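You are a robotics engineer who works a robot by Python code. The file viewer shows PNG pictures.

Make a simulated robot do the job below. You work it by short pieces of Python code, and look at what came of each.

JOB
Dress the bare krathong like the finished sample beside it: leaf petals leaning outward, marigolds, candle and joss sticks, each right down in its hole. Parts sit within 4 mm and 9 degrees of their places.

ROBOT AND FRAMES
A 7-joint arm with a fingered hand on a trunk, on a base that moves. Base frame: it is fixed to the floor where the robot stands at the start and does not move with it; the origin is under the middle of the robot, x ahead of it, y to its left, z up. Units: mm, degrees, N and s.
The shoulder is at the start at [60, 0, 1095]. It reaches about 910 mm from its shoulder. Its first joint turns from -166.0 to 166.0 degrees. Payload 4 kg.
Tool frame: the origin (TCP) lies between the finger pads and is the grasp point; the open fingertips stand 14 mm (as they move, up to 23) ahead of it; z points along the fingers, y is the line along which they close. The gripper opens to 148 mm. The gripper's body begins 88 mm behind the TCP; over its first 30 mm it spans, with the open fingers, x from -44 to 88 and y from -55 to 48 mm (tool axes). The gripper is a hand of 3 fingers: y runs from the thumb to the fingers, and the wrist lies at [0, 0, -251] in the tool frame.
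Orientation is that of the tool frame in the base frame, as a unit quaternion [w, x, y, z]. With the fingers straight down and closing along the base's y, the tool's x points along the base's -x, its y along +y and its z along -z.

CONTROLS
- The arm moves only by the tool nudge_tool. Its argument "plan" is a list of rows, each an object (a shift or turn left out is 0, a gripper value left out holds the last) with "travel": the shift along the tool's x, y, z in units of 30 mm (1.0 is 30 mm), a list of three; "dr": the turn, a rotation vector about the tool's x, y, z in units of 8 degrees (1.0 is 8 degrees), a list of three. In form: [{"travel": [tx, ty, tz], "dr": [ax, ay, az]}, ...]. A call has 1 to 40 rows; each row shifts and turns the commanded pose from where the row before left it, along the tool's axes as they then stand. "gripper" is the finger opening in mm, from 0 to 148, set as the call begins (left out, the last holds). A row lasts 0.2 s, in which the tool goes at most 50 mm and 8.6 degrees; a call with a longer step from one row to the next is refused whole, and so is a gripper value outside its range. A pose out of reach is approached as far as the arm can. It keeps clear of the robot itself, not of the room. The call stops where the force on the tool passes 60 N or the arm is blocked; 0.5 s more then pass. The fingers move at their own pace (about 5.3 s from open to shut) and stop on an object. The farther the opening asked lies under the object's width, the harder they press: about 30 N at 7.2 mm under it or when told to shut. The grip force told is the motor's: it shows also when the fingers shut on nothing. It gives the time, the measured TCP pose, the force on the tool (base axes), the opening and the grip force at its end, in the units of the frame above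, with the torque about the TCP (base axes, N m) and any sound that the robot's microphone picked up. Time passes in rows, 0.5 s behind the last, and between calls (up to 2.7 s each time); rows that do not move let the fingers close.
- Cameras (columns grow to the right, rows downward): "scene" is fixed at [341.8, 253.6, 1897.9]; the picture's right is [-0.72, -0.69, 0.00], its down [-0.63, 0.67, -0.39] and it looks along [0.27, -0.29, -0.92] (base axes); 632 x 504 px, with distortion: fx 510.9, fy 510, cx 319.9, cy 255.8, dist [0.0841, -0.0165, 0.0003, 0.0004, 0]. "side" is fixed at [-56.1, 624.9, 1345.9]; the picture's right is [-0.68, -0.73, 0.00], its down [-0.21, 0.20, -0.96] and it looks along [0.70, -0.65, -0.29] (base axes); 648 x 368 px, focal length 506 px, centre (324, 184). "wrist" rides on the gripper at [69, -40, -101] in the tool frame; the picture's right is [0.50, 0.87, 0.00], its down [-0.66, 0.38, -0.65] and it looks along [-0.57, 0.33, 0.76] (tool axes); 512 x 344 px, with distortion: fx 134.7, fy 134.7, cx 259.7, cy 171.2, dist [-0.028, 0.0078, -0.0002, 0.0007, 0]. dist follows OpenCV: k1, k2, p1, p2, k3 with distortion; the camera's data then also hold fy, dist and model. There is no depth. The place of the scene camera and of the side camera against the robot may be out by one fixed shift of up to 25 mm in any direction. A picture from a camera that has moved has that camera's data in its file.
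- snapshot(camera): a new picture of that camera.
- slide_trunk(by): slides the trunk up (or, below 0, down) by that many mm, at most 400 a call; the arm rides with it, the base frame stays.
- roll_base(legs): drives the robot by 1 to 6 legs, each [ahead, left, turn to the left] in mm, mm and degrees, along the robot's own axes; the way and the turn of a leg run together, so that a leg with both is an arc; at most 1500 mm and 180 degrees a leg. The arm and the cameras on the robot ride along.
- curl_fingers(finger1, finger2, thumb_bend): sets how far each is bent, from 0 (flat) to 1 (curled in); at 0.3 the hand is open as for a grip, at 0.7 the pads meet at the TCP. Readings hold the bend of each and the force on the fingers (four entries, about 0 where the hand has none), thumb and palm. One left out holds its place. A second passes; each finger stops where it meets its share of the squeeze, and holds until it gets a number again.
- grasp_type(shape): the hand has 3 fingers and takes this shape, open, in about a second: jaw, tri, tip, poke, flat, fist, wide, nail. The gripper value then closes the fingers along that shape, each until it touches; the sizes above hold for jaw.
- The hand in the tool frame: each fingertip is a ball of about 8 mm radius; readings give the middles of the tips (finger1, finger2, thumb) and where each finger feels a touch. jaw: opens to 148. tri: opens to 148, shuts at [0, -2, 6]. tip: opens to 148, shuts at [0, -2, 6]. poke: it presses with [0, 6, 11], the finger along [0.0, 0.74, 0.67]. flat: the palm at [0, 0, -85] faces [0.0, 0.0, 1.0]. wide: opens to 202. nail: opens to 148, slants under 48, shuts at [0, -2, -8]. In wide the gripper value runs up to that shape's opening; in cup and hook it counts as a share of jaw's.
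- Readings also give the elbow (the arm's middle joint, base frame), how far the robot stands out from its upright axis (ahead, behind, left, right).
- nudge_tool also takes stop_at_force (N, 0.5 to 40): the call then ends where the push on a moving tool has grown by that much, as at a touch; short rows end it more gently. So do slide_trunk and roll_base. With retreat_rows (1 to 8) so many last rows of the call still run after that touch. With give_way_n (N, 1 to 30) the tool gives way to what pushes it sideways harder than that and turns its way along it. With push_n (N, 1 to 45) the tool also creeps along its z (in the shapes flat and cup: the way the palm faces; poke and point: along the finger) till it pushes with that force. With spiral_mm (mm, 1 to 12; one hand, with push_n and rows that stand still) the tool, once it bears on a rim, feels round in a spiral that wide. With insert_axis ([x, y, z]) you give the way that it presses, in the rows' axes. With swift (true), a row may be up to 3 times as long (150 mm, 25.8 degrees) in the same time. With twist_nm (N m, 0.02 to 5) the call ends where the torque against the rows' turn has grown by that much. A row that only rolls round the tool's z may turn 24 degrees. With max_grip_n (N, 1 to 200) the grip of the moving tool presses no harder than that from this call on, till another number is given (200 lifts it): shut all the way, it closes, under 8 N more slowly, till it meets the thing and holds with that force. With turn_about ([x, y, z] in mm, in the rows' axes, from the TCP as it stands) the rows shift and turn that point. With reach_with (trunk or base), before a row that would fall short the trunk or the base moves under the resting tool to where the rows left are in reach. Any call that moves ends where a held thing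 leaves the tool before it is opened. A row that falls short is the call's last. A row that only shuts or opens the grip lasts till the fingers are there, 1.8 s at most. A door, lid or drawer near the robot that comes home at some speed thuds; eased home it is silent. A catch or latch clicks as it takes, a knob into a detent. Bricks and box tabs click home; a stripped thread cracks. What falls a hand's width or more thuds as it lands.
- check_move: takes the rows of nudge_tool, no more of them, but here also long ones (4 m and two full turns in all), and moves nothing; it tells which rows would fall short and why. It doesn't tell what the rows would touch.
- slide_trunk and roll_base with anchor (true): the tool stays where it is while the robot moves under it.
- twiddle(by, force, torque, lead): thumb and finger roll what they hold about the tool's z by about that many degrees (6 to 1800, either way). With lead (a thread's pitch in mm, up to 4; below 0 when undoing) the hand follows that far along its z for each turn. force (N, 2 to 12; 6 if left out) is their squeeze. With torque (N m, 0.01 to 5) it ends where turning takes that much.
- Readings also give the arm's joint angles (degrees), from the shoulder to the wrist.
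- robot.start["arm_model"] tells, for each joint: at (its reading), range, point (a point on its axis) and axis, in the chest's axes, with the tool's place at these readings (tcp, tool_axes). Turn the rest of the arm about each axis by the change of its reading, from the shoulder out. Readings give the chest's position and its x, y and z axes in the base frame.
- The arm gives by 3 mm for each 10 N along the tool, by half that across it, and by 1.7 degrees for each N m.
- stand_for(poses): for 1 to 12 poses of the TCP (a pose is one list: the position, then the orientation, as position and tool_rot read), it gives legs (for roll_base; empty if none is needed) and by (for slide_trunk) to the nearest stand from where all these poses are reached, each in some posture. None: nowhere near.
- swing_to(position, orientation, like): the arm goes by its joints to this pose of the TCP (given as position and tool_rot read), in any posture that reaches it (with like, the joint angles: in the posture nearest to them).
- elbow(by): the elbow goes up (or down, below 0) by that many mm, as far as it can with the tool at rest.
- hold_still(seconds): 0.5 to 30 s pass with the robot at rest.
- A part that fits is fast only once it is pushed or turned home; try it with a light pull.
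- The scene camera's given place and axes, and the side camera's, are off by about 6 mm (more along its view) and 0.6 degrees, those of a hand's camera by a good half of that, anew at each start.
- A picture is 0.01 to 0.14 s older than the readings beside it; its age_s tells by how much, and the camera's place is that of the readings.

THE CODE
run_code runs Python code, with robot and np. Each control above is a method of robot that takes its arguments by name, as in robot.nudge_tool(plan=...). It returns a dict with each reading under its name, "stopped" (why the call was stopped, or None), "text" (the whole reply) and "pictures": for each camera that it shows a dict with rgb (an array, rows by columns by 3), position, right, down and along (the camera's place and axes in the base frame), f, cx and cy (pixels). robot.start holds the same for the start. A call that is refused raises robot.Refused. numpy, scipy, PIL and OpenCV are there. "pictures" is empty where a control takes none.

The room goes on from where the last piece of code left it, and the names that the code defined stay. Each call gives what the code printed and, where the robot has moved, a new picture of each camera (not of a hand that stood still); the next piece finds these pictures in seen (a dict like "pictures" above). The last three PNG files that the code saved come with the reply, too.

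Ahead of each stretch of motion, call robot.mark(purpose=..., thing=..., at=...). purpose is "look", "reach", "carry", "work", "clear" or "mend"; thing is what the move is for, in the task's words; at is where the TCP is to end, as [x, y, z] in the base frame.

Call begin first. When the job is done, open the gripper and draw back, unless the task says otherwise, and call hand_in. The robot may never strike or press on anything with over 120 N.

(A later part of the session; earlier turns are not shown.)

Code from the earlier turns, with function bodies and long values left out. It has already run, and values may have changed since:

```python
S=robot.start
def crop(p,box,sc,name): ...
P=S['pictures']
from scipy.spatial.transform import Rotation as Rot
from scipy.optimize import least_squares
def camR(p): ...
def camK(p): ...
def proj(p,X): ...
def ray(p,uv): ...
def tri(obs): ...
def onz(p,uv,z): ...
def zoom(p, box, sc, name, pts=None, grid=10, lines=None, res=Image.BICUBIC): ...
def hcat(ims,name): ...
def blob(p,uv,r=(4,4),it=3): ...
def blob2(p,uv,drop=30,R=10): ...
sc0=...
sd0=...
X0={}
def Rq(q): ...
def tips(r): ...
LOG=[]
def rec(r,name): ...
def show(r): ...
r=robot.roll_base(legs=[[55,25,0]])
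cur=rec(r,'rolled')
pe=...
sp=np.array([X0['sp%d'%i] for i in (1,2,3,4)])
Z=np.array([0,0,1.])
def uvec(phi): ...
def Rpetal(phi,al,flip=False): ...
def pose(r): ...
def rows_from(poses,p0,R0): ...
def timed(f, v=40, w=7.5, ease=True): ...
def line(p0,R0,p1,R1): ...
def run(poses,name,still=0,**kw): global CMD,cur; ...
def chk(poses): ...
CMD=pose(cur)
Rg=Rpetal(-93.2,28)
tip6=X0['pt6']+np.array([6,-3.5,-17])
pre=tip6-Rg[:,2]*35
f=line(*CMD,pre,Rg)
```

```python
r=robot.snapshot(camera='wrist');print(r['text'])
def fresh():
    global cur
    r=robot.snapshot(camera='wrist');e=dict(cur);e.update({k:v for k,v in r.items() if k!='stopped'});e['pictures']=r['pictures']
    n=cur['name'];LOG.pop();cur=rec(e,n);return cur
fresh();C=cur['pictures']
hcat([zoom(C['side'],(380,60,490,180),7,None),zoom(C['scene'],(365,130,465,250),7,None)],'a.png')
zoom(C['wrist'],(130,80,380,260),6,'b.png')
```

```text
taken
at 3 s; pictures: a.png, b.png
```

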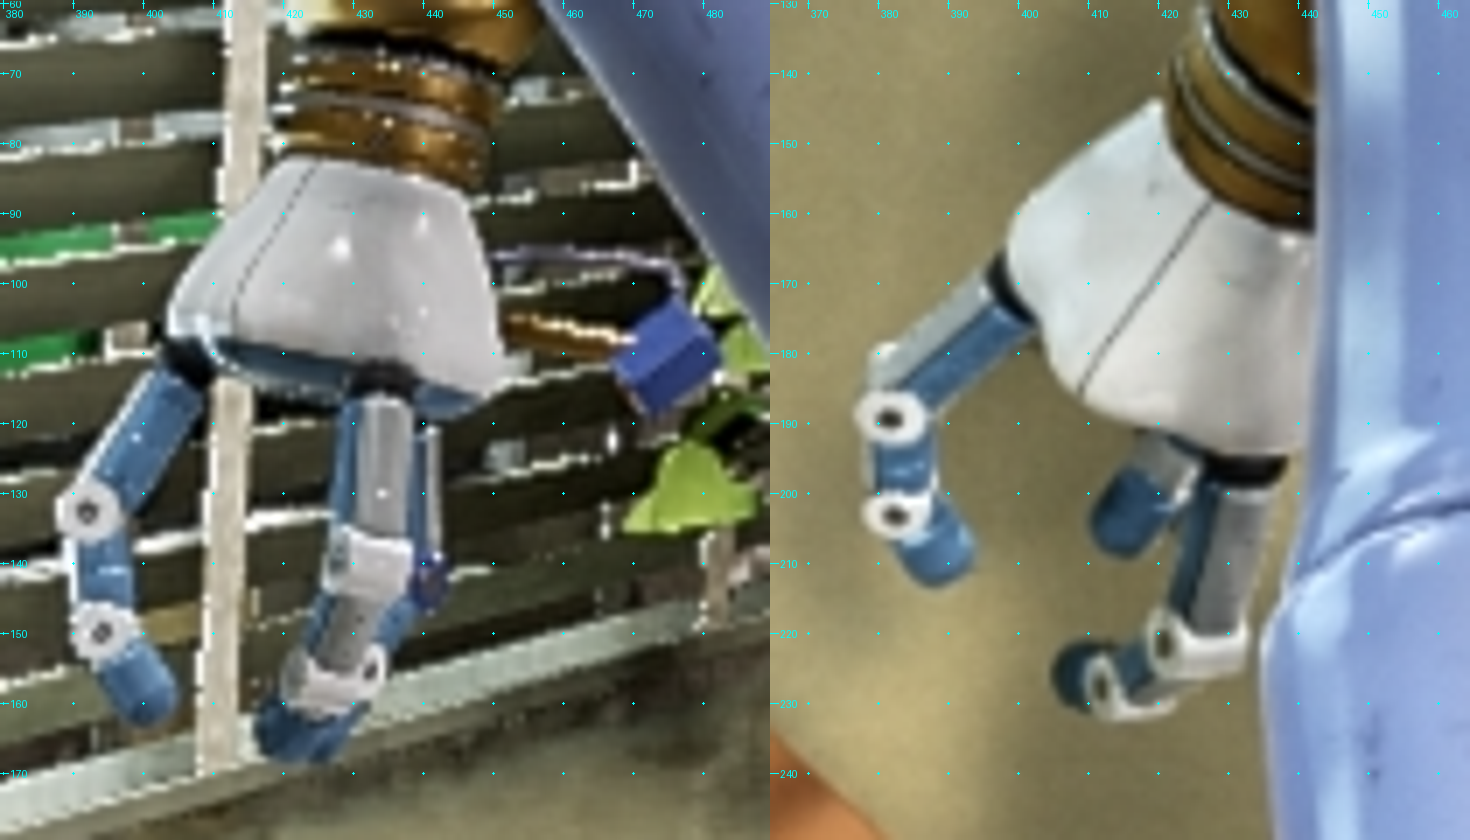

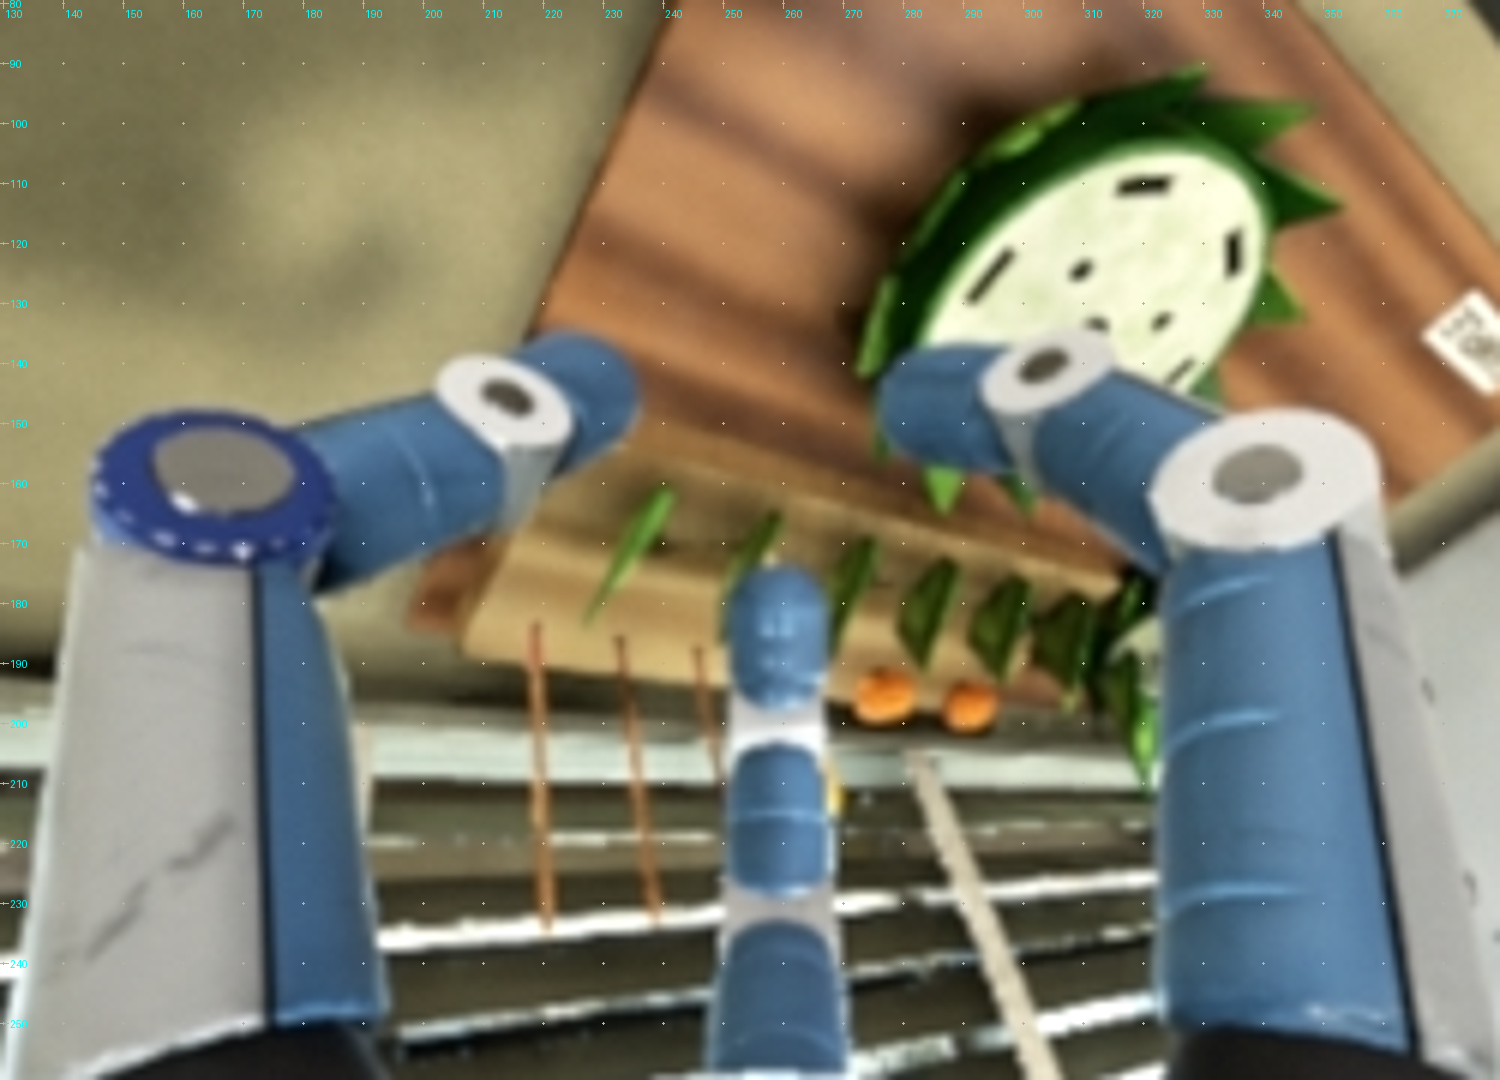

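```python
OBS=[]  # (log idx, cam, name, uv, sigma)
for k in sc0:
    s=.15 if (k[0]=='h' or (k[0]=='s' and k[1].isdigit())) else .5
    if k=='s1': s=.4
    OBS.append((0,'scene',k,np.array(sc0[k],float),s));OBS.append((0,'side',k,np.array(sd0[k],float),s*1.3))
for k,uv in dict(jb1=(264.2,218.4),jb2=(280.1,205.4),jb3=(296,193),bR=(436.5,299.5),rk3=(296.5,176.5)).items(): OBS.append((0,'scene',k,np.array(uv),.4))
OBS.append((0,'side','bR',np.array((462,272.5)),.7))
TOBS=[] # (log idx, cam, point in tool frame, uv, sigma)
CAL=dict(scene=np.r_[6,-4,-17,0,0,0.],side=np.r_[6,-4,-17,0,0,0.],wrist=np.zeros(6));DP={};XX={}
# nominal hand camera in tool frame
w=LOG[2]['pictures']['wrist']
for e in LOG:
    p,R=pose(e);w=e['pictures']['wrist'];print(R.T@(w['position']-p),(camR(w)@R).round(4).tolist())
print(LOG[2]['tool_rot'],type(LOG[2]['tool_rot']))
hcat([zoom(LOG[0]['pictures']['wrist'],(205,140,305,255),8,None),zoom(LOG[1]['pictures']['wrist'],(205,125,315,250),8,None)],'a.png')
```

```text
[  70.   -40.1 -102. ] [[0.5005, 0.8657, -0.0021], [-0.656, 0.3777, -0.6535], [-0.565, 0.3285, 0.7569]]
[  70.5  -39.  -101. ] [[0.4988, 0.8667, 0.0014], [-0.6552, 0.3781, -0.6541], [-0.5674, 0.3253, 0.7564]]
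[  71.72  -40.5  -102.6 ] [[0.5004, 0.8658, -0.0005], [-0.6554, 0.3785, -0.6536], [-0.5657, 0.3274, 0.7568]]
[0.004, 0.015, 0.989, 0.145] <class 'list'>
at 3 s; pictures: a.png
```

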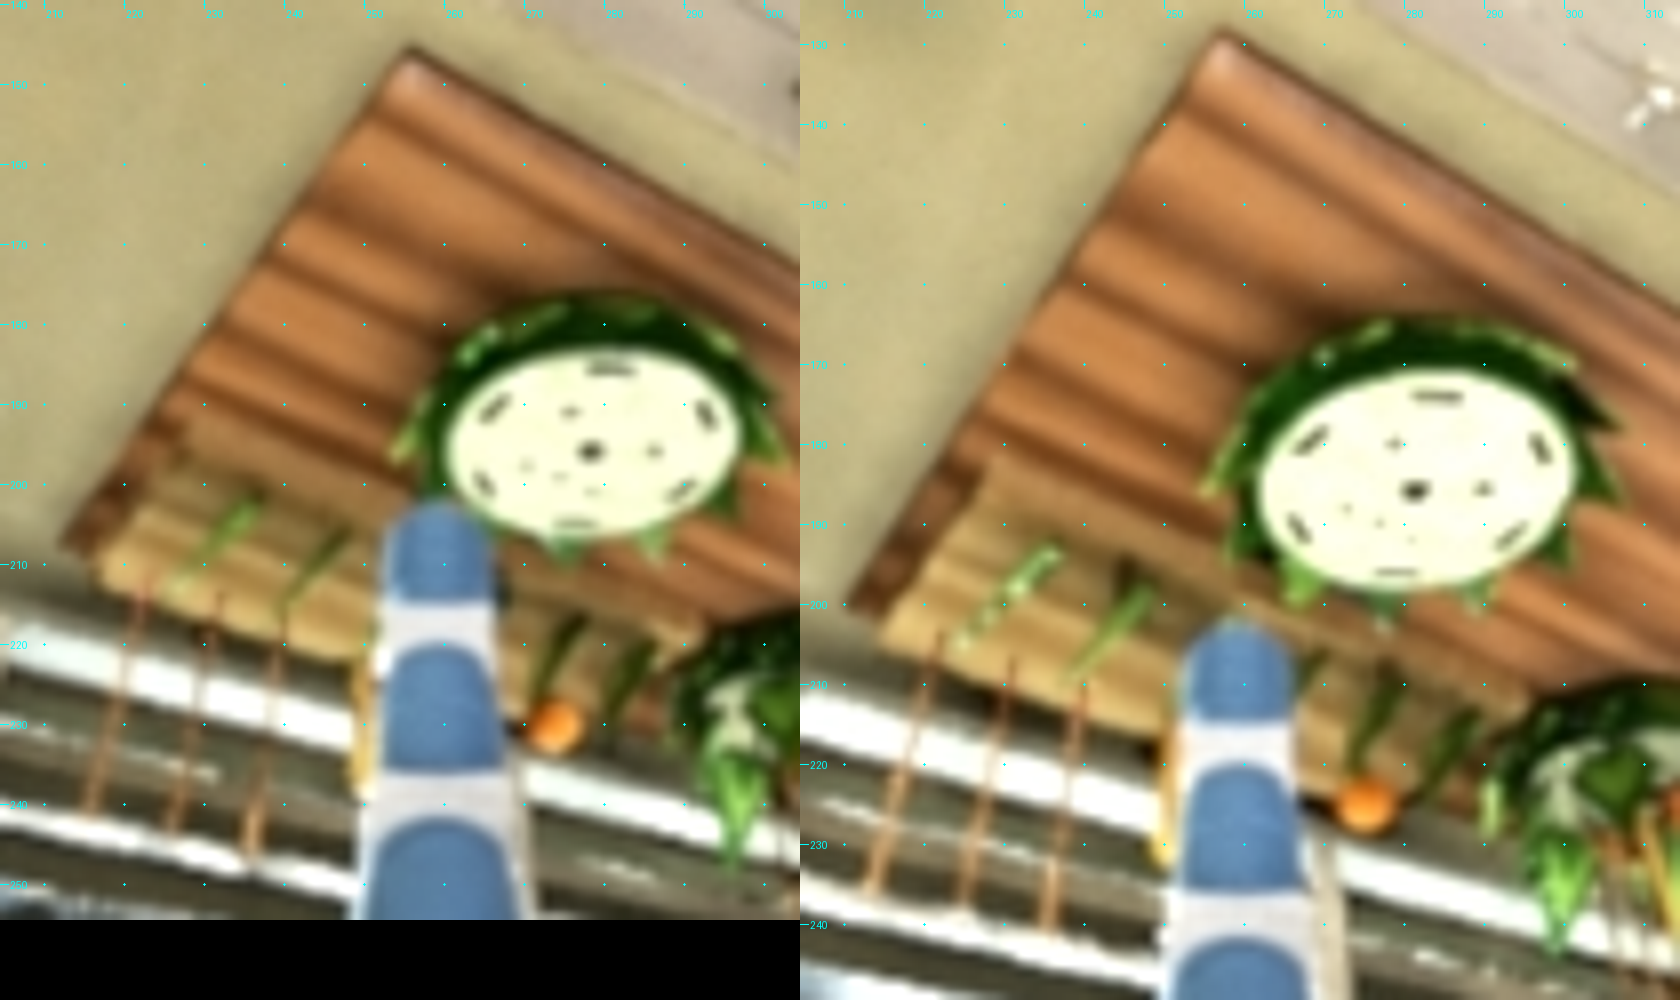

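```python
def nominal():
    global WP,WR
    ps=[];Rs=[]
    for e in LOG:
        p,R=pose(e);w=e['pictures']['wrist'];ps.append(R.T@(w['position']-p));Rs.append(camR(w)@R)
    return np.mean(ps,0),Rot.from_matrix(np.array(Rs)).mean().as_matrix()
WP0,WR0=nominal()
def fuse_all():
    wp,wr=nominal()
    for e in LOG:
        p,R=pose(e);w=e['pictures']['wrist'];R2=camR(w).T@wr
        Rm=Rot.from_matrix(np.array([R,R2])).mean().as_matrix()
        e['fp']=((p+w['position']-Rm@wp)/2,Rm)
rv=lambda v:Rot.from_rotvec(np.radians(v)).as_matrix()
def tpose(i,dp=None):
    i=i%len(LOG)
    if 'fp' not in LOG[i]: fuse_all()
    p,R=LOG[i]['fp'];d=(DP if dp is None else dp).get(i,np.zeros(6));return p+d[:3],rv(d[3:])@R
def wcam_tool(cal=None):
    c=(cal or CAL)['wrist'];q=dict(P['wrist']);R=WR0@rv(c[3:]).T
    q.update(position=WP0+c[:3],right=R[0],down=R[1],along=R[2]);return q
def cam(i,name,cal=None,dp=None):
    c=(cal or CAL)[name];q=dict(LOG[i]['pictures'][name])
    if name=='wrist':
        p,Rt=tpose(i,dp);R=WR0@rv(c[3:]).T@Rt.T;pos=p+Rt@(WP0+c[:3])
    else:
        R=camR(P[name])@rv(c[3:]).T;pos=P[name]['position']+c[:3]
    q.update(position=pos,right=R[0],down=R[1],along=R[2]);return q
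for k in X0: XX[k]=X0[k]+[6,-4,-17]
XX.update(jb1=np.array([773,-28,925.]),jb2=np.array([771,-73,925.]),jb3=np.array([768,-118,925.]),bR=np.array([402,-149,895.]),rk3=np.array([785,-148,925.]))
HOLES=['hc','hm1','hm2','hj1','hj2','hj3','s1','s2','s3','s4','s5','s6']
TP={}  # named points riding on the tool
def BA(verbose=True):
    global CAL,DP,XX
    fuse_all()
    names=sorted({o[2] for o in OBS});idx=sorted({o[0] for o in OBS if o[1]=='wrist'}|{o[0] for o in TOBS if o[1]!='wrist'})
    tn=sorted({o[2] for o in TOBS if isinstance(o[2],str)})
    x0=np.r_[CAL['scene'],CAL['side'],CAL['wrist'],np.ravel([DP.get(i,np.zeros(6)) for i in idx]),np.ravel([XX[n] for n in names]),np.ravel([TP[n] for n in tn])]
    G={}
    for o in OBS: G.setdefault((o[0] if o[1]=='wrist' else 0,o[1]),[]).append(o)
    GT={}
    for o in TOBS: GT.setdefault((o[0],o[1]),[]).append(o)
    def un(x):
        cal=dict(scene=x[:6],side=x[6:12],wrist=x[12:18]);n=18+6*len(idx);m=n+3*len(names)
        return cal,dict(zip(idx,x[18:n].reshape(-1,6))),dict(zip(names,x[n:m].reshape(-1,3))),dict(zip(tn,x[m:].reshape(-1,3)))
    def res(x,rep=False):
        cal,dp,xx,tp=un(x);out=[];bad=[]
        for (i,c),L in G.items():
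            e=proj(cam(i,c,cal,dp),[xx[o[2]] for o in L])-np.array([o[3] for o in L]);s=np.array([o[4] for o in L])[:,None];out.append((e/s).ravel())
            if rep: bad+=[(o[0],c,o[2],q.round(2).tolist()) for o,q in zip(L,e) if np.linalg.norm(q)>2.8*o[4]]
        for (i,c),L in GT.items():
            p,R=tpose(i,dp)
            e=proj(cam(i,c,cal,dp),[p+R@(tp[o[2]] if isinstance(o[2],str) else o[2]) for o in L])-np.array([o[3] for o in L]);s=np.array([o[4] for o in L])[:,None];out.append((e/s).ravel())
            if rep: bad+=[(o[0],c,'T',o[2],q.round(2).tolist()) for o,q in zip(L,e) if np.linalg.norm(q)>1.5*o[4]]
        m=(cal['scene'][:3]+cal['side'][:3])/2
        out+=[m/15,(cal['scene'][:3]-cal['side'][:3])/8,cal['scene'][3:]/.5,cal['side'][3:]/.5,cal['wrist'][:3]/3,cal['wrist'][3:]/.4]
        for i in idx: out+=[dp[i][:3]/.55,dp[i][3:]/.11]
        zs=np.array([xx[h][2] for h in HOLES]);out.append((zs-zs.mean())/.1)
        zs=np.array([xx[h][2] for h in names if h[:2] in('rk','jb','rs')]);out.append((zs-zs.mean())/.3)
        zs=np.array([xx[h][2] for h in names if h[:2]=='pt']);out.append((zs-zs.mean())/.4)
        return bad if rep else np.concatenate(out)
    s=least_squares(res,x0,loss='soft_l1',f_scale=2,x_scale='jac',max_nfev=15)
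    cal,dp,xx,tp=un(s.x);CAL=cal;DP.update(dp);XX.update(xx);TP.update(tp)
    sd=un(np.sqrt(np.diag(np.linalg.inv(s.jac.T@s.jac))))
    if verbose:
        print('cost',s.cost,len(s.fun)-len(x0),CAL,'\nsd',sd[0]['wrist'],sd[2]['hc'],sd[2]['pt6']);print(res(s.x,True))
def auto_holes(i,names=HOLES,tol=2.5,sig=.2,R=8,drop=30):
    i=i%len(LOG);c=cam(i,'wrist')
    for k in names:
        uv=proj(c,XX[k])[0];b,n=blob2(c,uv,R=R,drop=drop);ok=np.linalg.norm(b-uv)<tol
        print(k,(b-uv).round(2),n,ok,end='; ')
        if ok: OBS.append((i,'wrist',k,b,sig))
    print()
def add(i,c,d,s=.5):
    for k,uv in d.items(): OBS.append((i%len(LOG),c,k,np.array(uv,float),s))
def addtips(i,c,uvs,s=.7):
    for t,uv in zip(LOG[i]['fingertips'],uvs):
        if uv is not None: TOBS.append((i%len(LOG),c,np.array(t),np.array(uv,float),s))
add(0,'wrist',dict(hc=(278.3,195.9),hm1=(275.8,191),hm2=(286.3,195.9),s1=(265,199.8),s2=(266.3,190.5),s3=(280.9,185.7),s4=(292.7,191.2),s5=(289.6,201),s6=(276.3,205),bR=(255.8,145.8)),.25)
add(0,'wrist',dict(m2=(273.8,230.2),jb3=(222.3,213.3),jb2=(232,214),jt3=(215.8,241),jt2=(225.9,243.3),jt1=(235.9,247.5)),.6)
add(1,'wrist',dict(hc=(281.3,185.8),hm1=(278.8,180),hm2=(290,185.6),s1=(266.8,190.5),s2=(268.3,179.6),s3=(284.1,174.1),s4=(296.9,180.4),s5=(293.4,191.4),s6=(279.1,196),bR=(257.3,128.8)),.25)
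add(1,'wrist',dict(m2=(275.1,225.3),jb3=(221.9,204),jb2=(231.1,207),jt3=(213.4,236),jt2=(224.8,238),jt1=(235.7,241)),.6)
auto_holes(2,['s2','s3','s4','hm1','hm2'],R=6)
add(2,'wrist',dict(m2=(276.9,195.5),m1=(291,197.3),jb3=(218.7,183.6),jb2=(232.8,186),jb1=(245.9,187.7),jt3=(220.8,234.5),jt2=(238.8,233.5),pt6=(227,184.3),pt3=(284,191),pt2=(296.5,192.8)),.5)
addtips(0,'side',[(609.8,137),(517.3,124.5),(590.8,121.5)]);addtips(0,'scene',[(606.5,320.5),(519.5,256.5),None])
addtips(0,'wrist',[None,(259.5,208.7),None],.5)
addtips(2,'side',[(421,163.7),(400,158.7),None],1);addtips(2,'scene',[(410,226.5),(388.5,208.5),(415,204)],1)
addtips(2,'wrist',[(286.5,147),(259,181.7),(225.3,145.5)],1.5)
BA()
for k in ['hc','pt6','pt1','jb1','m1','rk1','rk2']:print(k,XX[k])
print(DP)
```

```text
s2 [-0.5   0.21] 39 True; s3 [-0.56  0.12] 38 True; s4 [0.28 0.17] 32 True; hm1 [-0.49  0.4 ] 15 True; hm2 [0.15 0.59] 14 True; 
cost 144.6161609025538 186 {'scene': array([  5.47,  -3.62, -11.57,  -0.01,   0.01,   0.03]), 'side': array([  7.13,  -4.45, -16.96,   0.08,  -0.08,  -0.01]), 'wrist': array([-3.79,  1.63,  1.39,  0.07,  0.34, -0.02])} 
sd [0.84 0.77 0.95 0.19 0.17 0.17] [1.22 1.19 1.36] [1.82 1.28 1.55]
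[(0, 'wrist', 'm2', [-11.34, -3.16]), (0, 'wrist', 'jb3', [1.15, -2.17]), (1, 'wrist', 'm2', [-11.26, -4.1]), (0, 'side', 'T', array([-71.9,  41.1,   5.7]), [-1.63, 0.15]), (0, 'scene', 'T', array([71.3, 40.4,  5.9]), [0.76, 1.11]), (0, 'wrist', 'T', array([-71.9,  41.1,   5.7]), [-0.52, 0.85]), (2, 'scene', 'T', array([23.5, 12.8,  5.1]), [-0.63, -2.18]), (2, 'wrist', 'T', array([23.5, 12.8,  5.1]), [-2.17, 1.41])]
hc [534.9   29.54 938.51]
pt6 [ 682.1  -133.28  994.34]
pt1 [695.27 144.31 994.13]
jb1 [775.33 -29.72 925.39]
m1 [784.99 172.75 940.75]
rk1 [667.62 213.09 925.38]
rk2 [ 650.85 -142.13  925.42]
{0: array([ 0.13, -0.62,  0.24, -0.08,  0.01, -0.02]), 1: array([-0.06,  0.17,  0.01,  0.03,  0.04, -0.  ]), 2: array([-0.87,  0.35, -1.3 ,  0.01,  0.08,  0.09])}
at 3 s; pictures: none, as the robot has not moved
```

```python
OBS[:]=[(o[0],o[1],'m1',o[3],o[4]) if (o[0]<2 and o[1]=='wrist' and o[2]=='m2') else o for o in OBS]
OBS[:]=[o for o in OBS if not(o[0]==0 and o[1]=='wrist' and o[2]=='jb3')]
BA()
Rg=Rpetal(-92.8,28)
pre=XX['pt6']+Rg@np.array([0,5,-15.])
run(timed(line(*CMD,pre,Rg)),'pre6');print(cur['fingertips'])
def zw(box=(190,100,340,230),sc=9,name='a.png',pts=None,lines=None,i=-1,c='wrist',grid=10):
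    cc=cam(i,c)
    if pts is None: pts=[v for k,v in XX.items()]
    pts=[q for q in pts if (q-cc['position'])@cc['along']>20]
    return zoom(cc,box,sc,name,pts=proj(cc,pts) if len(pts) else None,lines=[proj(cc,L) for L in lines] if lines else None,grid=grid)
zw((170,100,350,250),8)
```

```text
cost 39.85729537340279 184 {'scene': array([ 2.19,  0.67, -7.83, -0.12, -0.41, -0.2 ]), 'side': array([  7.95,  -0.88, -13.76,   0.34,  -0.31,  -0.18]), 'wrist': array([-3.71,  1.74,  1.43, -0.  ,  0.06,  0.18])} 
sd [0.79 0.74 0.84 0.18 0.16 0.16] [1.08 1.13 1.19] [1.67 1.26 1.35]
[(0, 'side', 'T', array([-71.9,  41.1,   5.7]), [-1.3, 0.51]), (2, 'scene', 'T', array([23.5, 12.8,  5.1]), [-0.26, -1.76])]
pre6 n 6 stop None t 5.2 p [ 686.8 -136.5 1011. ] err [ 1.41  0.2  -0.54] [ 0.02 -0.03  0.08] F [-0.6, -0.2, 0.0] grip 43.7 0.1 q [12.2, 63.4, -45.4, 39.6, 62.4, 103.2, -124.3]
[[24.6, 15.3, 5.7], [-25.4, 15.2, 6.9], [0.6, -30.8, 5.9]]
at 5 s; pictures: scene, wrist, side, a.png
```

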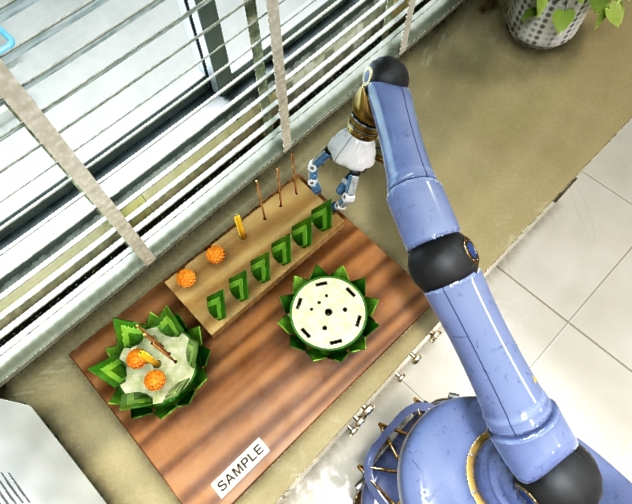

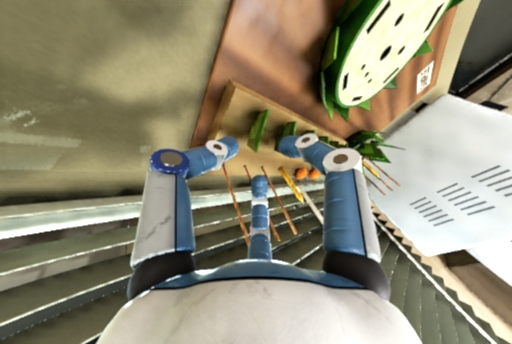

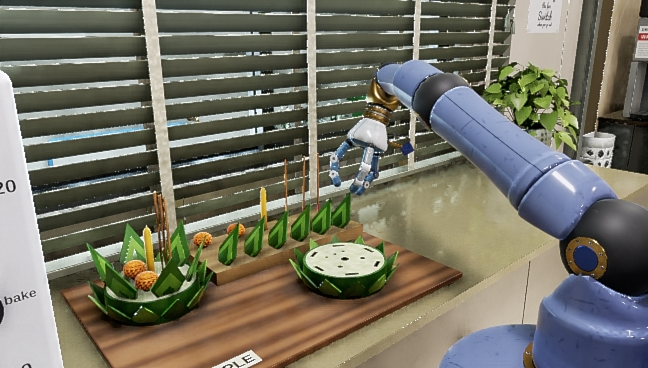

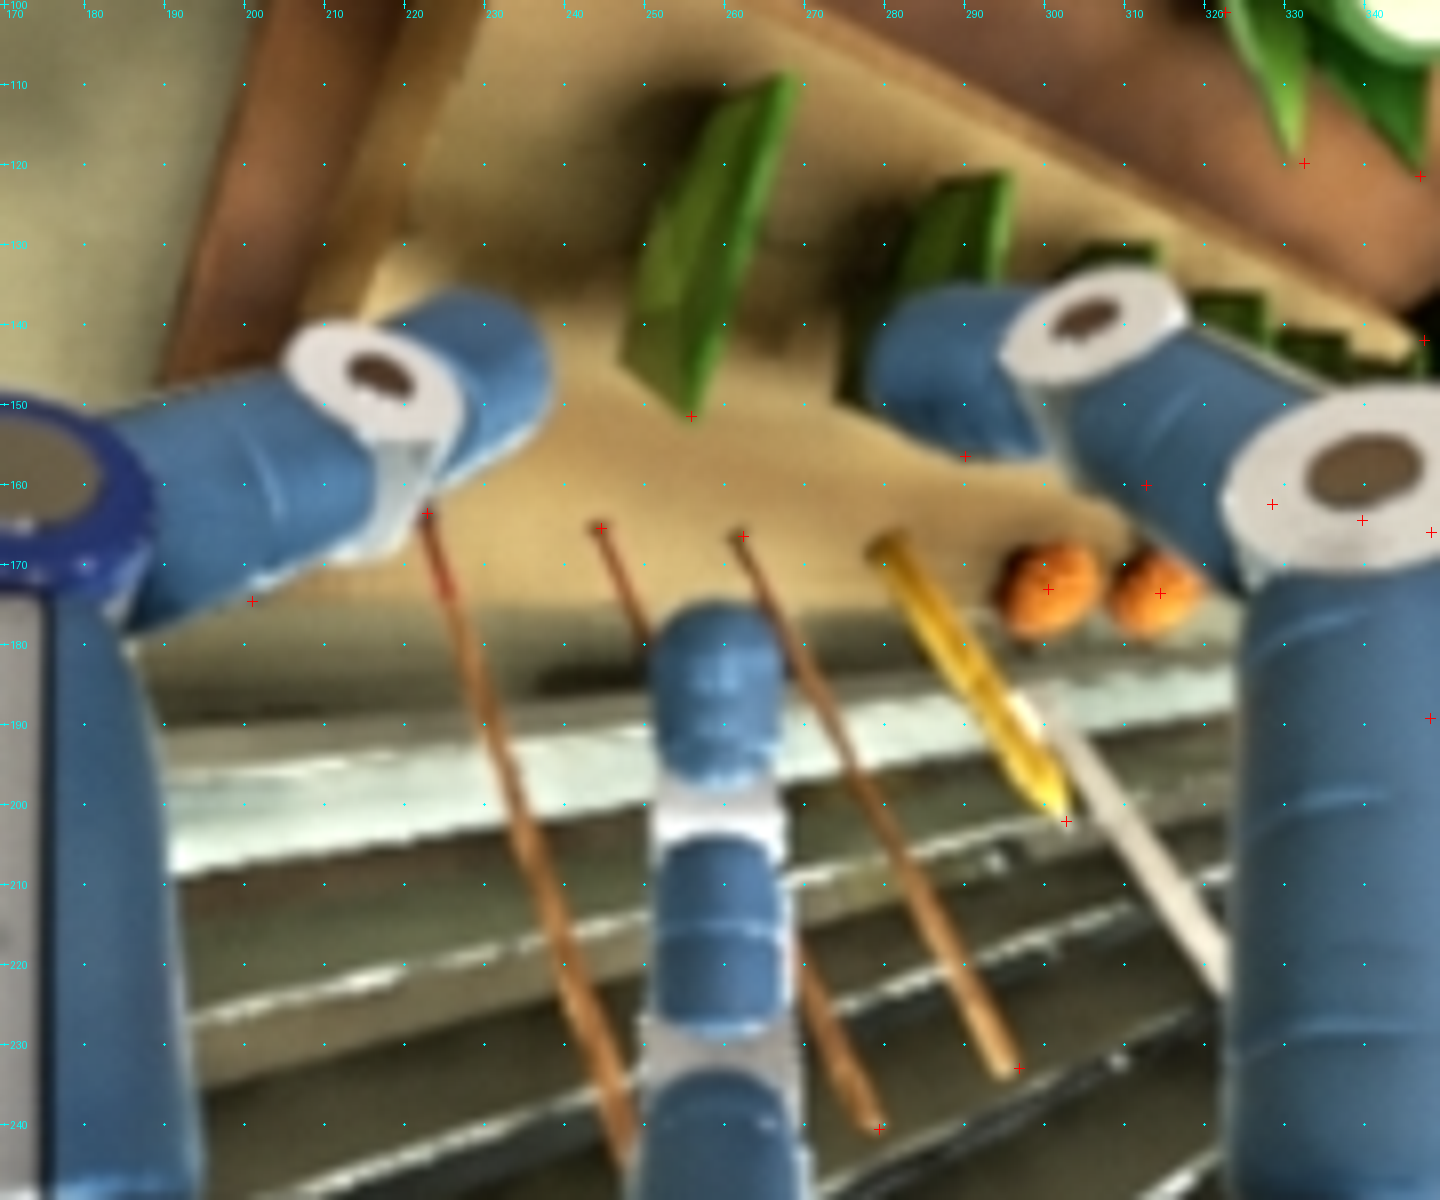

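```python
TOBS[:]=[o for o in TOBS if o[0]!=2]
LOG[2]['fingertips']=[[24.6,14.8,5.9],[-25.4,14.8,6.3],[0,-32,5.9]]
addtips(2,'side',[(421,163.7),(400,158.7),None],1);addtips(2,'scene',[(410,226.5),(388.5,208.5),(415,204)],1)
addtips(3,'wrist',[(288.2,145.8),(259,182.3),(228,146)],.8)
auto_holes(3,['hc','hm1','hm2','hj1','hj2','hj3','s6'],R=9)
add(3,'wrist',dict(pt6=(255.9,151.8),jb2=(244.3,165.3),jb1=(261.7,166.6),jt2=(279,240.3),jt1=(295.3,233.5),ct=(303,201.8),m2=(300.7,173.3),m1=(314.3,173.8)),.5)
add(0,'scene',dict(sf6=(310.6,210),sn6=(330.8,227.6),jbc=(242.7,235.8)),.7);add(0,'side',dict(sf6=(331.7,214.3),sn6=(349.5,220.3)),1)
add(3,'wrist',dict(sn6=(267.8,108.8),sf6=(247.8,144.8),jbc=(280.3,168)),.6)
XX['sf6']=XX['pt6']+[30,26,-54];XX['sn6']=XX['pt6']+[-28,29,-51];XX['jbc']=np.array([778,30,925.])
BA()
for k in ['hc','pt6','pt1','jb1','m1','rk1','rk2','sf6','sn6']:print(k,XX[k])
print(DP[3],tpose(3)[0]-CMD[0])
m=(XX['sf6']+XX['sn6'])/2;print(XX['pt6']-m,XX['sf6']-XX['sn6'])
zw((310,0,470,130),8,'a.png')
hcat([zw((310,110,420,240),7,None,c='side',pts=list(tips(cur))),zw((280,120,390,240),7,None,c='scene',pts=list(tips(cur)))],'b.png')
```

```text
hc [-0.99  0.2 ] 94 True; hm1 [-1.65  0.82] 67 True; hm2 [-1.35  0.54] 32 True; hj1 [-0.92  0.32] 19 True; hj2 [-1.06  0.46] 17 True; hj3 [-1.07  0.32] 14 True; s6 [-0.94  0.27] 44 True; 
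cost 44.858160863624526 222 {'scene': array([ 2.77,  1.47, -4.74, -0.02, -0.37, -0.19]), 'side': array([  6.28,   2.37, -12.8 ,   0.38,  -0.3 ,  -0.15]), 'wrist': array([-4.02,  2.27,  2.13, -0.1 ,  0.08,  0.23])} 
sd [0.63 0.54 0.7  0.15 0.12 0.13] [0.72 0.88 0.88] [1.01 0.91 0.96]
[(0, 'side', 'T', array([-71.9,  41.1,   5.7]), [-1.01, 0.47]), (3, 'wrist', 'T', array([24.6, 15.3,  5.7]), [-0.98, 1.62]), (3, 'wrist', 'T', array([-25.4,  15.2,   6.9]), [0.55, -1.51]), (3, 'wrist', 'T', array([  0.6, -30.8,   5.9]), [1.17, -0.61])]
hc [539.14  31.72 938.38]
pt6 [ 686.4  -132.76  995.26]
pt1 [701.42 146.75 995.1 ]
jb1 [782.34 -29.42 925.24]
m1 [792.11 175.37 942.54]
rk1 [674.47 216.21 925.29]
rk2 [ 655.93 -142.01  925.27]
sf6 [ 717.01 -105.01  942.84]
sn6 [ 659.24 -103.88  943.37]
[-0.17 -0.02  0.1   0.01  0.03  0.02] [ 1.63  0.21 -0.51]
[ -1.72 -28.32  52.15] [57.77 -1.13 -0.53]
at 5 s; pictures: a.png, b.png
```

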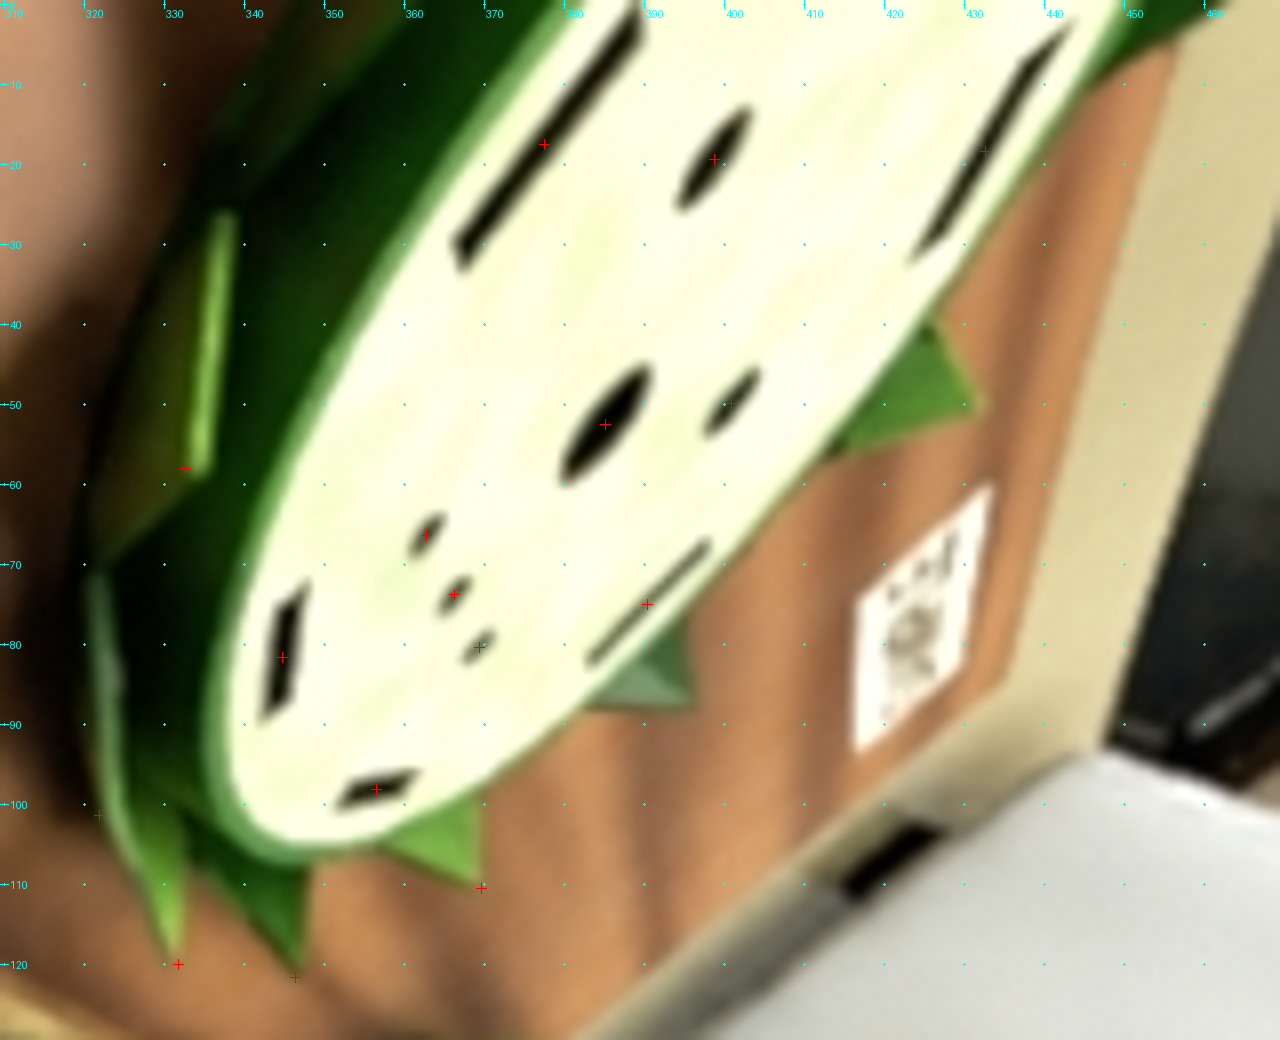

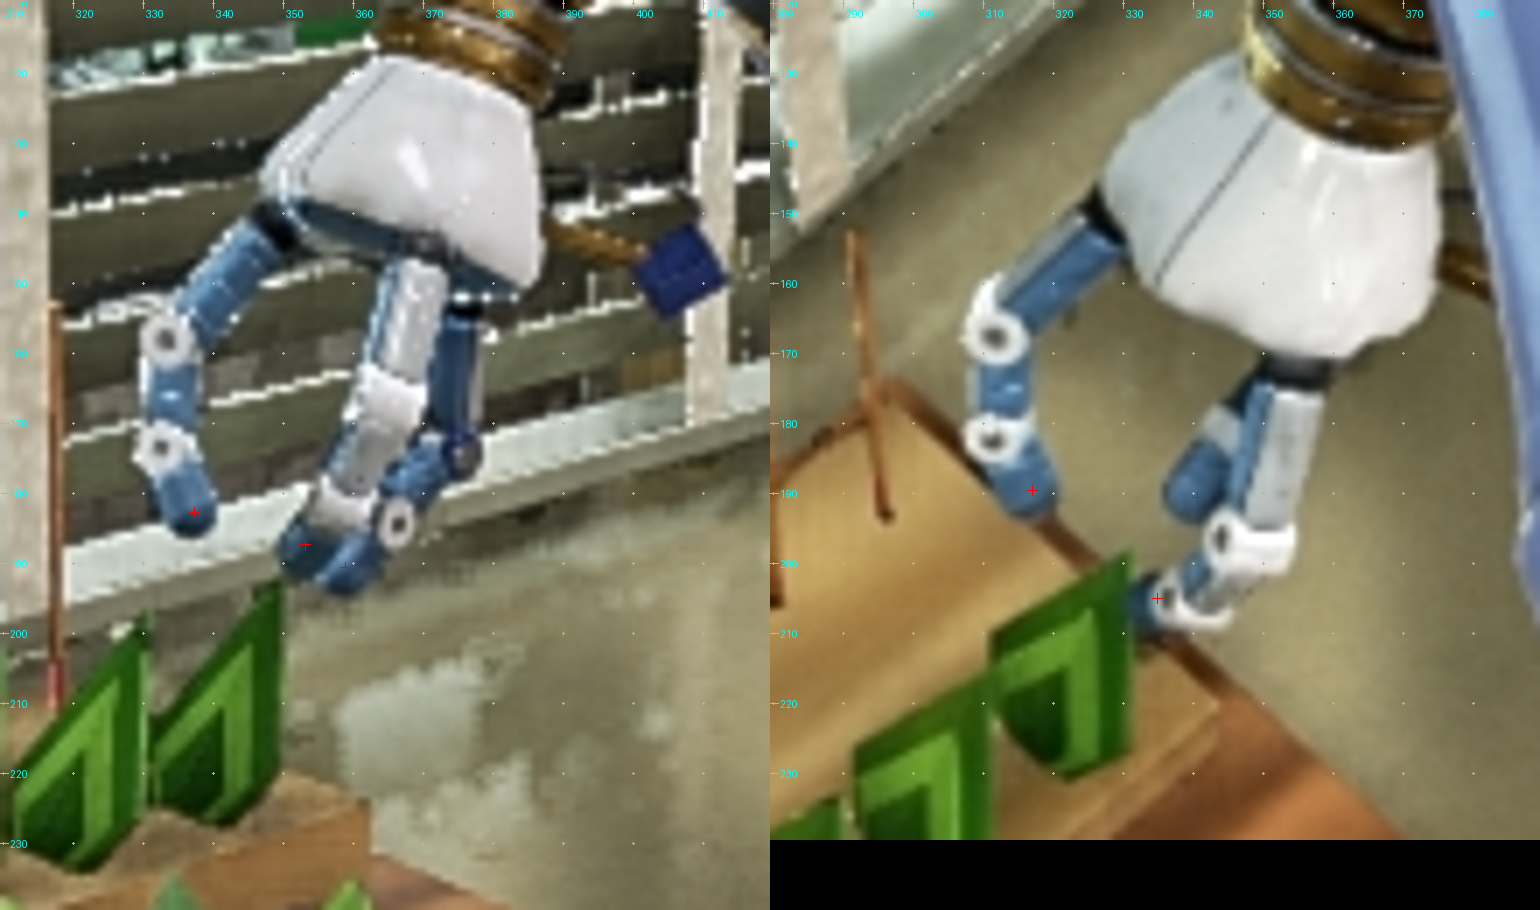

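```python
for c in CAL: CAL[c]=np.r_[CAL[c],0,0,0]
def intr(q,c):
    k=1+c[6]/100;q.update(fy=q.get('fy',q['f'])*k);q.update(f=q['f']*k,cx=q['cx']+c[7],cy=q['cy']+c[8]);return q
def wcam_tool(cal=None,i=-1):
    c=(cal or CAL)['wrist'];q=dict(LOG[i]['pictures']['wrist']);R=WR0@rv(c[3:6]).T
    q.update(position=WP0+c[:3],right=R[0],down=R[1],along=R[2]);return intr(q,c)
def cam(i,name,cal=None,dp=None):
    c=(cal or CAL)[name];q=dict(LOG[i]['pictures'][name])
    if name=='wrist':
        p,Rt=tpose(i,dp);R=WR0@rv(c[3:6]).T@Rt.T;pos=p+Rt@(WP0+c[:3])
    else:
        R=camR(P[name])@rv(c[3:6]).T;pos=P[name]['position']+c[:3]
    q.update(position=pos,right=R[0],down=R[1],along=R[2]);return intr(q,c)
def BA(verbose=True):
    global CAL,DP,XX
    fuse_all()
    names=sorted({o[2] for o in OBS});idx=sorted({o[0] for o in OBS if o[1]=='wrist'}|{o[0] for o in TOBS if o[1]!='wrist'})
    tn=sorted({o[2][0] for o in TOBS if isinstance(o[2],tuple)})
    x0=np.r_[CAL['scene'],CAL['side'],CAL['wrist'],np.ravel([DP.get(i,np.zeros(6)) for i in idx]),np.ravel([XX[n] for n in names]),np.ravel([TP[n] for n in tn])]
    G={}
    for o in OBS: G.setdefault((o[0] if o[1]=='wrist' else 0,o[1]),[]).append(o)
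    GT={}
    for o in TOBS: GT.setdefault((o[0],o[1]),[]).append(o)
    def un(x):
        cal=dict(scene=x[:9],side=x[9:18],wrist=x[18:27]);n=27+6*len(idx);m=n+3*len(names)
        return cal,dict(zip(idx,x[27:n].reshape(-1,6))),dict(zip(names,x[n:m].reshape(-1,3))),dict(zip(tn,x[m:].reshape(-1,3)))
    def res(x,rep=False):
        cal,dp,xx,tp=un(x);out=[];bad=[]
        for (i,c),L in G.items():
            e=proj(cam(i,c,cal,dp),[xx[o[2]] for o in L])-np.array([o[3] for o in L]);s=np.array([o[4] for o in L])[:,None];out.append((e/s).ravel())
            if rep: bad+=[(o[0],c,o[2],q.round(2).tolist()) for o,q in zip(L,e) if np.linalg.norm(q)>2.8*o[4]]
        for (i,c),L in GT.items():
            p,R=tpose(i,dp)
            e=proj(cam(i,c,cal,dp),[p+R@(o[2][1]@tp[o[2][0]] if isinstance(o[2],tuple) else o[2]) for o in L])-np.array([o[3] for o in L]);s=np.array([o[4] for o in L])[:,None];out.append((e/s).ravel())
            if rep: bad+=[(o[0],c,'T',o[3].tolist(),q.round(2).tolist()) for o,q in zip(L,e) if np.linalg.norm(q)>2.2*o[4]]
        m=(cal['scene'][:3]+cal['side'][:3])/2
        out+=[m/15,(cal['scene'][:3]-cal['side'][:3])/8,cal['scene'][3:6]/.5,cal['side'][3:6]/.5,cal['wrist'][:3]/3,cal['wrist'][3:6]/.4]
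        for c in cal: out.append((cal[c][6:]-[0,-.25,-.25])/[.3,.4,.4])
        for i in idx: out+=[dp[i][:3]/.55,dp[i][3:]/.11]
        zs=np.array([xx[h][2] for h in HOLES]);out.append((zs-zs.mean())/.1)
        zs=np.array([xx[h][2] for h in names if h[:2] in('rk','jb','rs')]);out.append((zs-zs.mean())/.3)
        zs=np.array([xx[h][2] for h in names if h[:2]=='pt']);out.append((zs-zs.mean())/.4)
        return bad if rep else np.concatenate(out)
    s=least_squares(res,x0,loss='soft_l1',f_scale=2,x_scale='jac',max_nfev=12)
    cal,dp,xx,tp=un(s.x);CAL=cal;DP.update(dp);XX.update(xx);TP.update(tp)
    sd=un(np.sqrt(np.diag(np.linalg.inv(s.jac.T@s.jac))))
    if verbose:
        print('cost',s.cost,len(s.fun)-len(x0),CAL,'\nsd',sd[0]['wrist'],sd[2]['hc'],sd[2]['pt6']);print(res(s.x,True))
def hub(i,c,st,j,f,side,uv,s=.35):
    TOBS.append((i%len(LOG),c,(st+j,rv([0,0,{1:30,2:150,3:270}[f]])@np.diag([1,side,1.])),np.array(uv,float),s))
TP.update(Op=np.array([62,10,-40.]),Od=np.array([76,9,-12.]),Hp=np.array([56,10,-38.]),Hd=np.array([42,9,-8.]))
for a in [('wrist','d',3,1,(157,121.7),.6),('wrist','p',3,1,(147.3,156.6),.8),('wrist','d',1,-1,(358.5,120.2),.6),('wrist','p',1,-1,(370,155.8),.8),
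 ('side','p',2,-1,(530.5,94.7),.35),('side','d',2,-1,(520.9,114.2),.35),('side','p',1,1,(601.5,101.3),.5),('side','d',1,1,(604,124.3),.5),
 ('scene','p',2,-1,(544.5,250.6),.5),('scene','d',2,-1,(527,257.3),.5),('scene','p',1,1,(615.5,300.7),.35),('scene','d',1,1,(607.6,316),.35)]: hub(0,a[0],'O',*a[1:])
for a in [('side','p',2,-1,(392,132.4)),('side','d',2,-1,(394.1,150)),('scene','p',2,-1,(381.6,189.3)),('scene','d',2,-1,(382.3,203)),('scene','p',1,1,(420.9,221.9)),('scene','d',1,1,(411.6,228))]: hub(2,a[0],'H',*a[1:],.5)
for a in [('side','p',2,-1,(333.2,158)),('side','d',2,-1,(332.4,173.3)),('side','d',3,1,(366.5,184.4)),('side','p',3,1,(375.7,174.3)),('scene','p',2,-1,(311.8,167.7)),('scene','d',2,-1,(311.3,182.5)),('scene','p',1,1,(344,196.3)),('scene','d',1,1,(336.2,205.3)),
 ('wrist','d',1,-1,(305.1,139.4),.6),('wrist','p',1,-1,(340,158.3),.8)]:
    if a[2]!=3: hub(3,a[0],'H',*a[1:])
BA()
for k in ['hc','pt6','pt1','jb1','m1','rk1','rk2','sf6','sn6']:print(k,XX[k])
print(TP,DP)
print([round(np.linalg.norm(XX['s%d'%i]-XX['hc']),2) for i in range(1,7)],np.linalg.norm(XX['hj1']-XX['hj3']),np.linalg.norm(XX['pt1']-XX['pt6']))
print(proj(cam(3,'side'),tips(cur)),proj(cam(3,'scene'),tips(cur)))
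```

```text
cost 54.23848966050524 262 {'scene': array([ 4.33,  0.59, -3.95,  0.05, -0.29, -0.2 , -0.  , -0.24, -0.24]), 'side': array([  5.78,   4.1 , -10.86,   0.38,  -0.22,  -0.17,   0.13,  -0.22,  -0.24]), 'wrist': array([-3.7 ,  2.07,  2.9 , -0.13,  0.14,  0.26, -0.08, -0.13, -0.25])} 
sd [0.46 0.38 0.6  0.17 0.14 0.12 0.22 0.32 0.32] [0.59 0.7  0.76] [0.83 0.77 0.87]
[(3, 'wrist', 'T', [288.2, 145.8], [-1.13, 2.25])]
hc [538.69  31.94 938.52]
pt6 [ 685.82 -132.61  995.15]
pt1 [701.16 146.88 995.01]
jb1 [781.68 -29.14 925.25]
m1 [791.57 175.61 942.72]
rk1 [674.1  216.44 925.3 ]
rk2 [ 655.24 -141.71  925.28]
sf6 [ 716.4  -104.77  942.78]
sn6 [ 658.7  -103.66  943.33]
{'Op': array([ 66.67,   8.53, -46.18]), 'Od': array([ 78.35,   8.13, -14.43]), 'Hp': array([ 55.53,   9.01, -40.95]), 'Hd': array([44.78,  8.32, -8.33])} {0: array([-0.11, -0.29,  0.06, -0.09, -0.05, -0.02]), 1: array([-0.03,  0.14,  0.15,  0.06, -0.  ,  0.01]), 2: array([ 0.34,  0.13, -0.49, -0.02,  0.01, -0.01]), 3: array([-0.19,  0.01,  0.26,  0.01,  0.05,  0.02])}
[np.float64(60.19), np.float64(59.75), np.float64(59.88), np.float64(60.29), np.float64(60.32), np.float64(60.46)] 40.34769567918639 279.90509581656033
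[[352.99 187.19]
 [337.22 182.66]
 [358.71 190.53]] [[334.76 204.74]
 [316.93 189.29]
 [340.45 190.32]]
at 5 s; pictures: none, as the robot has not moved
```

```python
print([ (tpose(i)[0]-LOG[i]['cmd'][0]) for i in (2,3)])
CMD=(CMD[0]+np.array([.9,.4,-.3]),CMD[1])
PHI0=-93.14
Rg=Rpetal(PHI0,28.3)
g=XX['pt6']+Rg@np.array([0,3.3,38.])
run(timed(line(*CMD,g,Rg),v=22),'at6',gripper=34)
i1=zw((200,100,320,210),7,None,pts=[XX['pt6'],XX['sn6'],XX['sf6']])
run([],'shut6',still=2,gripper=0,max_grip_n=15);print(cur['text'])
i2=zw((200,100,320,210),7,None,pts=[XX['pt6'],XX['sn6'],XX['sf6']]);hcat([i1,i2],'a.png')
```

```text
[array([-0.91,  0.9 ,  0.33]), array([ 1.61,  0.24, -0.36])]
at6 n 5 stop None t 6.6 p [ 685.7 -111.9  964.4] err [-1.27 -0.18  1.14] [-0.17  0.07  0.08] F [-0.3, 0.0, 0.0] grip 34.3 0.0 q [6.6, 62.7, -44.4, 51.8, 61.5, 95.4, -129.1]
shut6 n 2 stop None t 8.3 p [ 685.6 -112.   964.7] err [-1.37 -0.28  1.44] [-0.28  0.07  0.08] F [-0.2, 0.2, -0.8] grip 7.0 15.1 q [6.6, 62.7, -44.4, 51.8, 61.5, 95.3, -129.1]
t: 8.3
position: [685.6, -112.0, 964.7]
tool_rot: [0.006, 0.026, 0.97, 0.242]
contact_force: [-0.2, 0.2, -0.8]
mean force: [0.0, -0.42, -0.02]
torque: [-0.04, -0.02, 0.01]
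grip_width: 7.0
finger_force: 15.1
shape: jaw
bend: [0.71, 0.71, 0.68]
finger forces: [12.3, 11.9, 0.0, 0.0, 15.2, 0.0]
fingertips: [[6.0, 4.9, 3.5], [-6.5, 4.5, 3.8], [-0.2, -10.6, 6.6]]
touch: [[2.7, 2.8, 4.7], [-3.1, 2.3, 4.3], [-0.7, -5.2, 5.9]]
joint angles: [6.6, 62.7, -44.4, 51.8, 61.5, 95.3, -129.1]
elbow: [418.0, -36.1, 1229.5]
joints allow a turn about the tool's z of: [300.0, -40.0]
trunk travel left (down, up): [-530.0, 60.0]
robot x, y, heading: [52.6, 25.3, 0.0]
stands out: [682.0, 327.0, 336.0, 319.0]
chest position: [54.8, 24.2, 1094.9]
chest axes: [[1.0, 0.0, -0.0001], [0.0, 1.0, 0.0], [0.0001, 0.0, 1.0]]
at 8 s; pictures: scene, wrist, side, a.png
```

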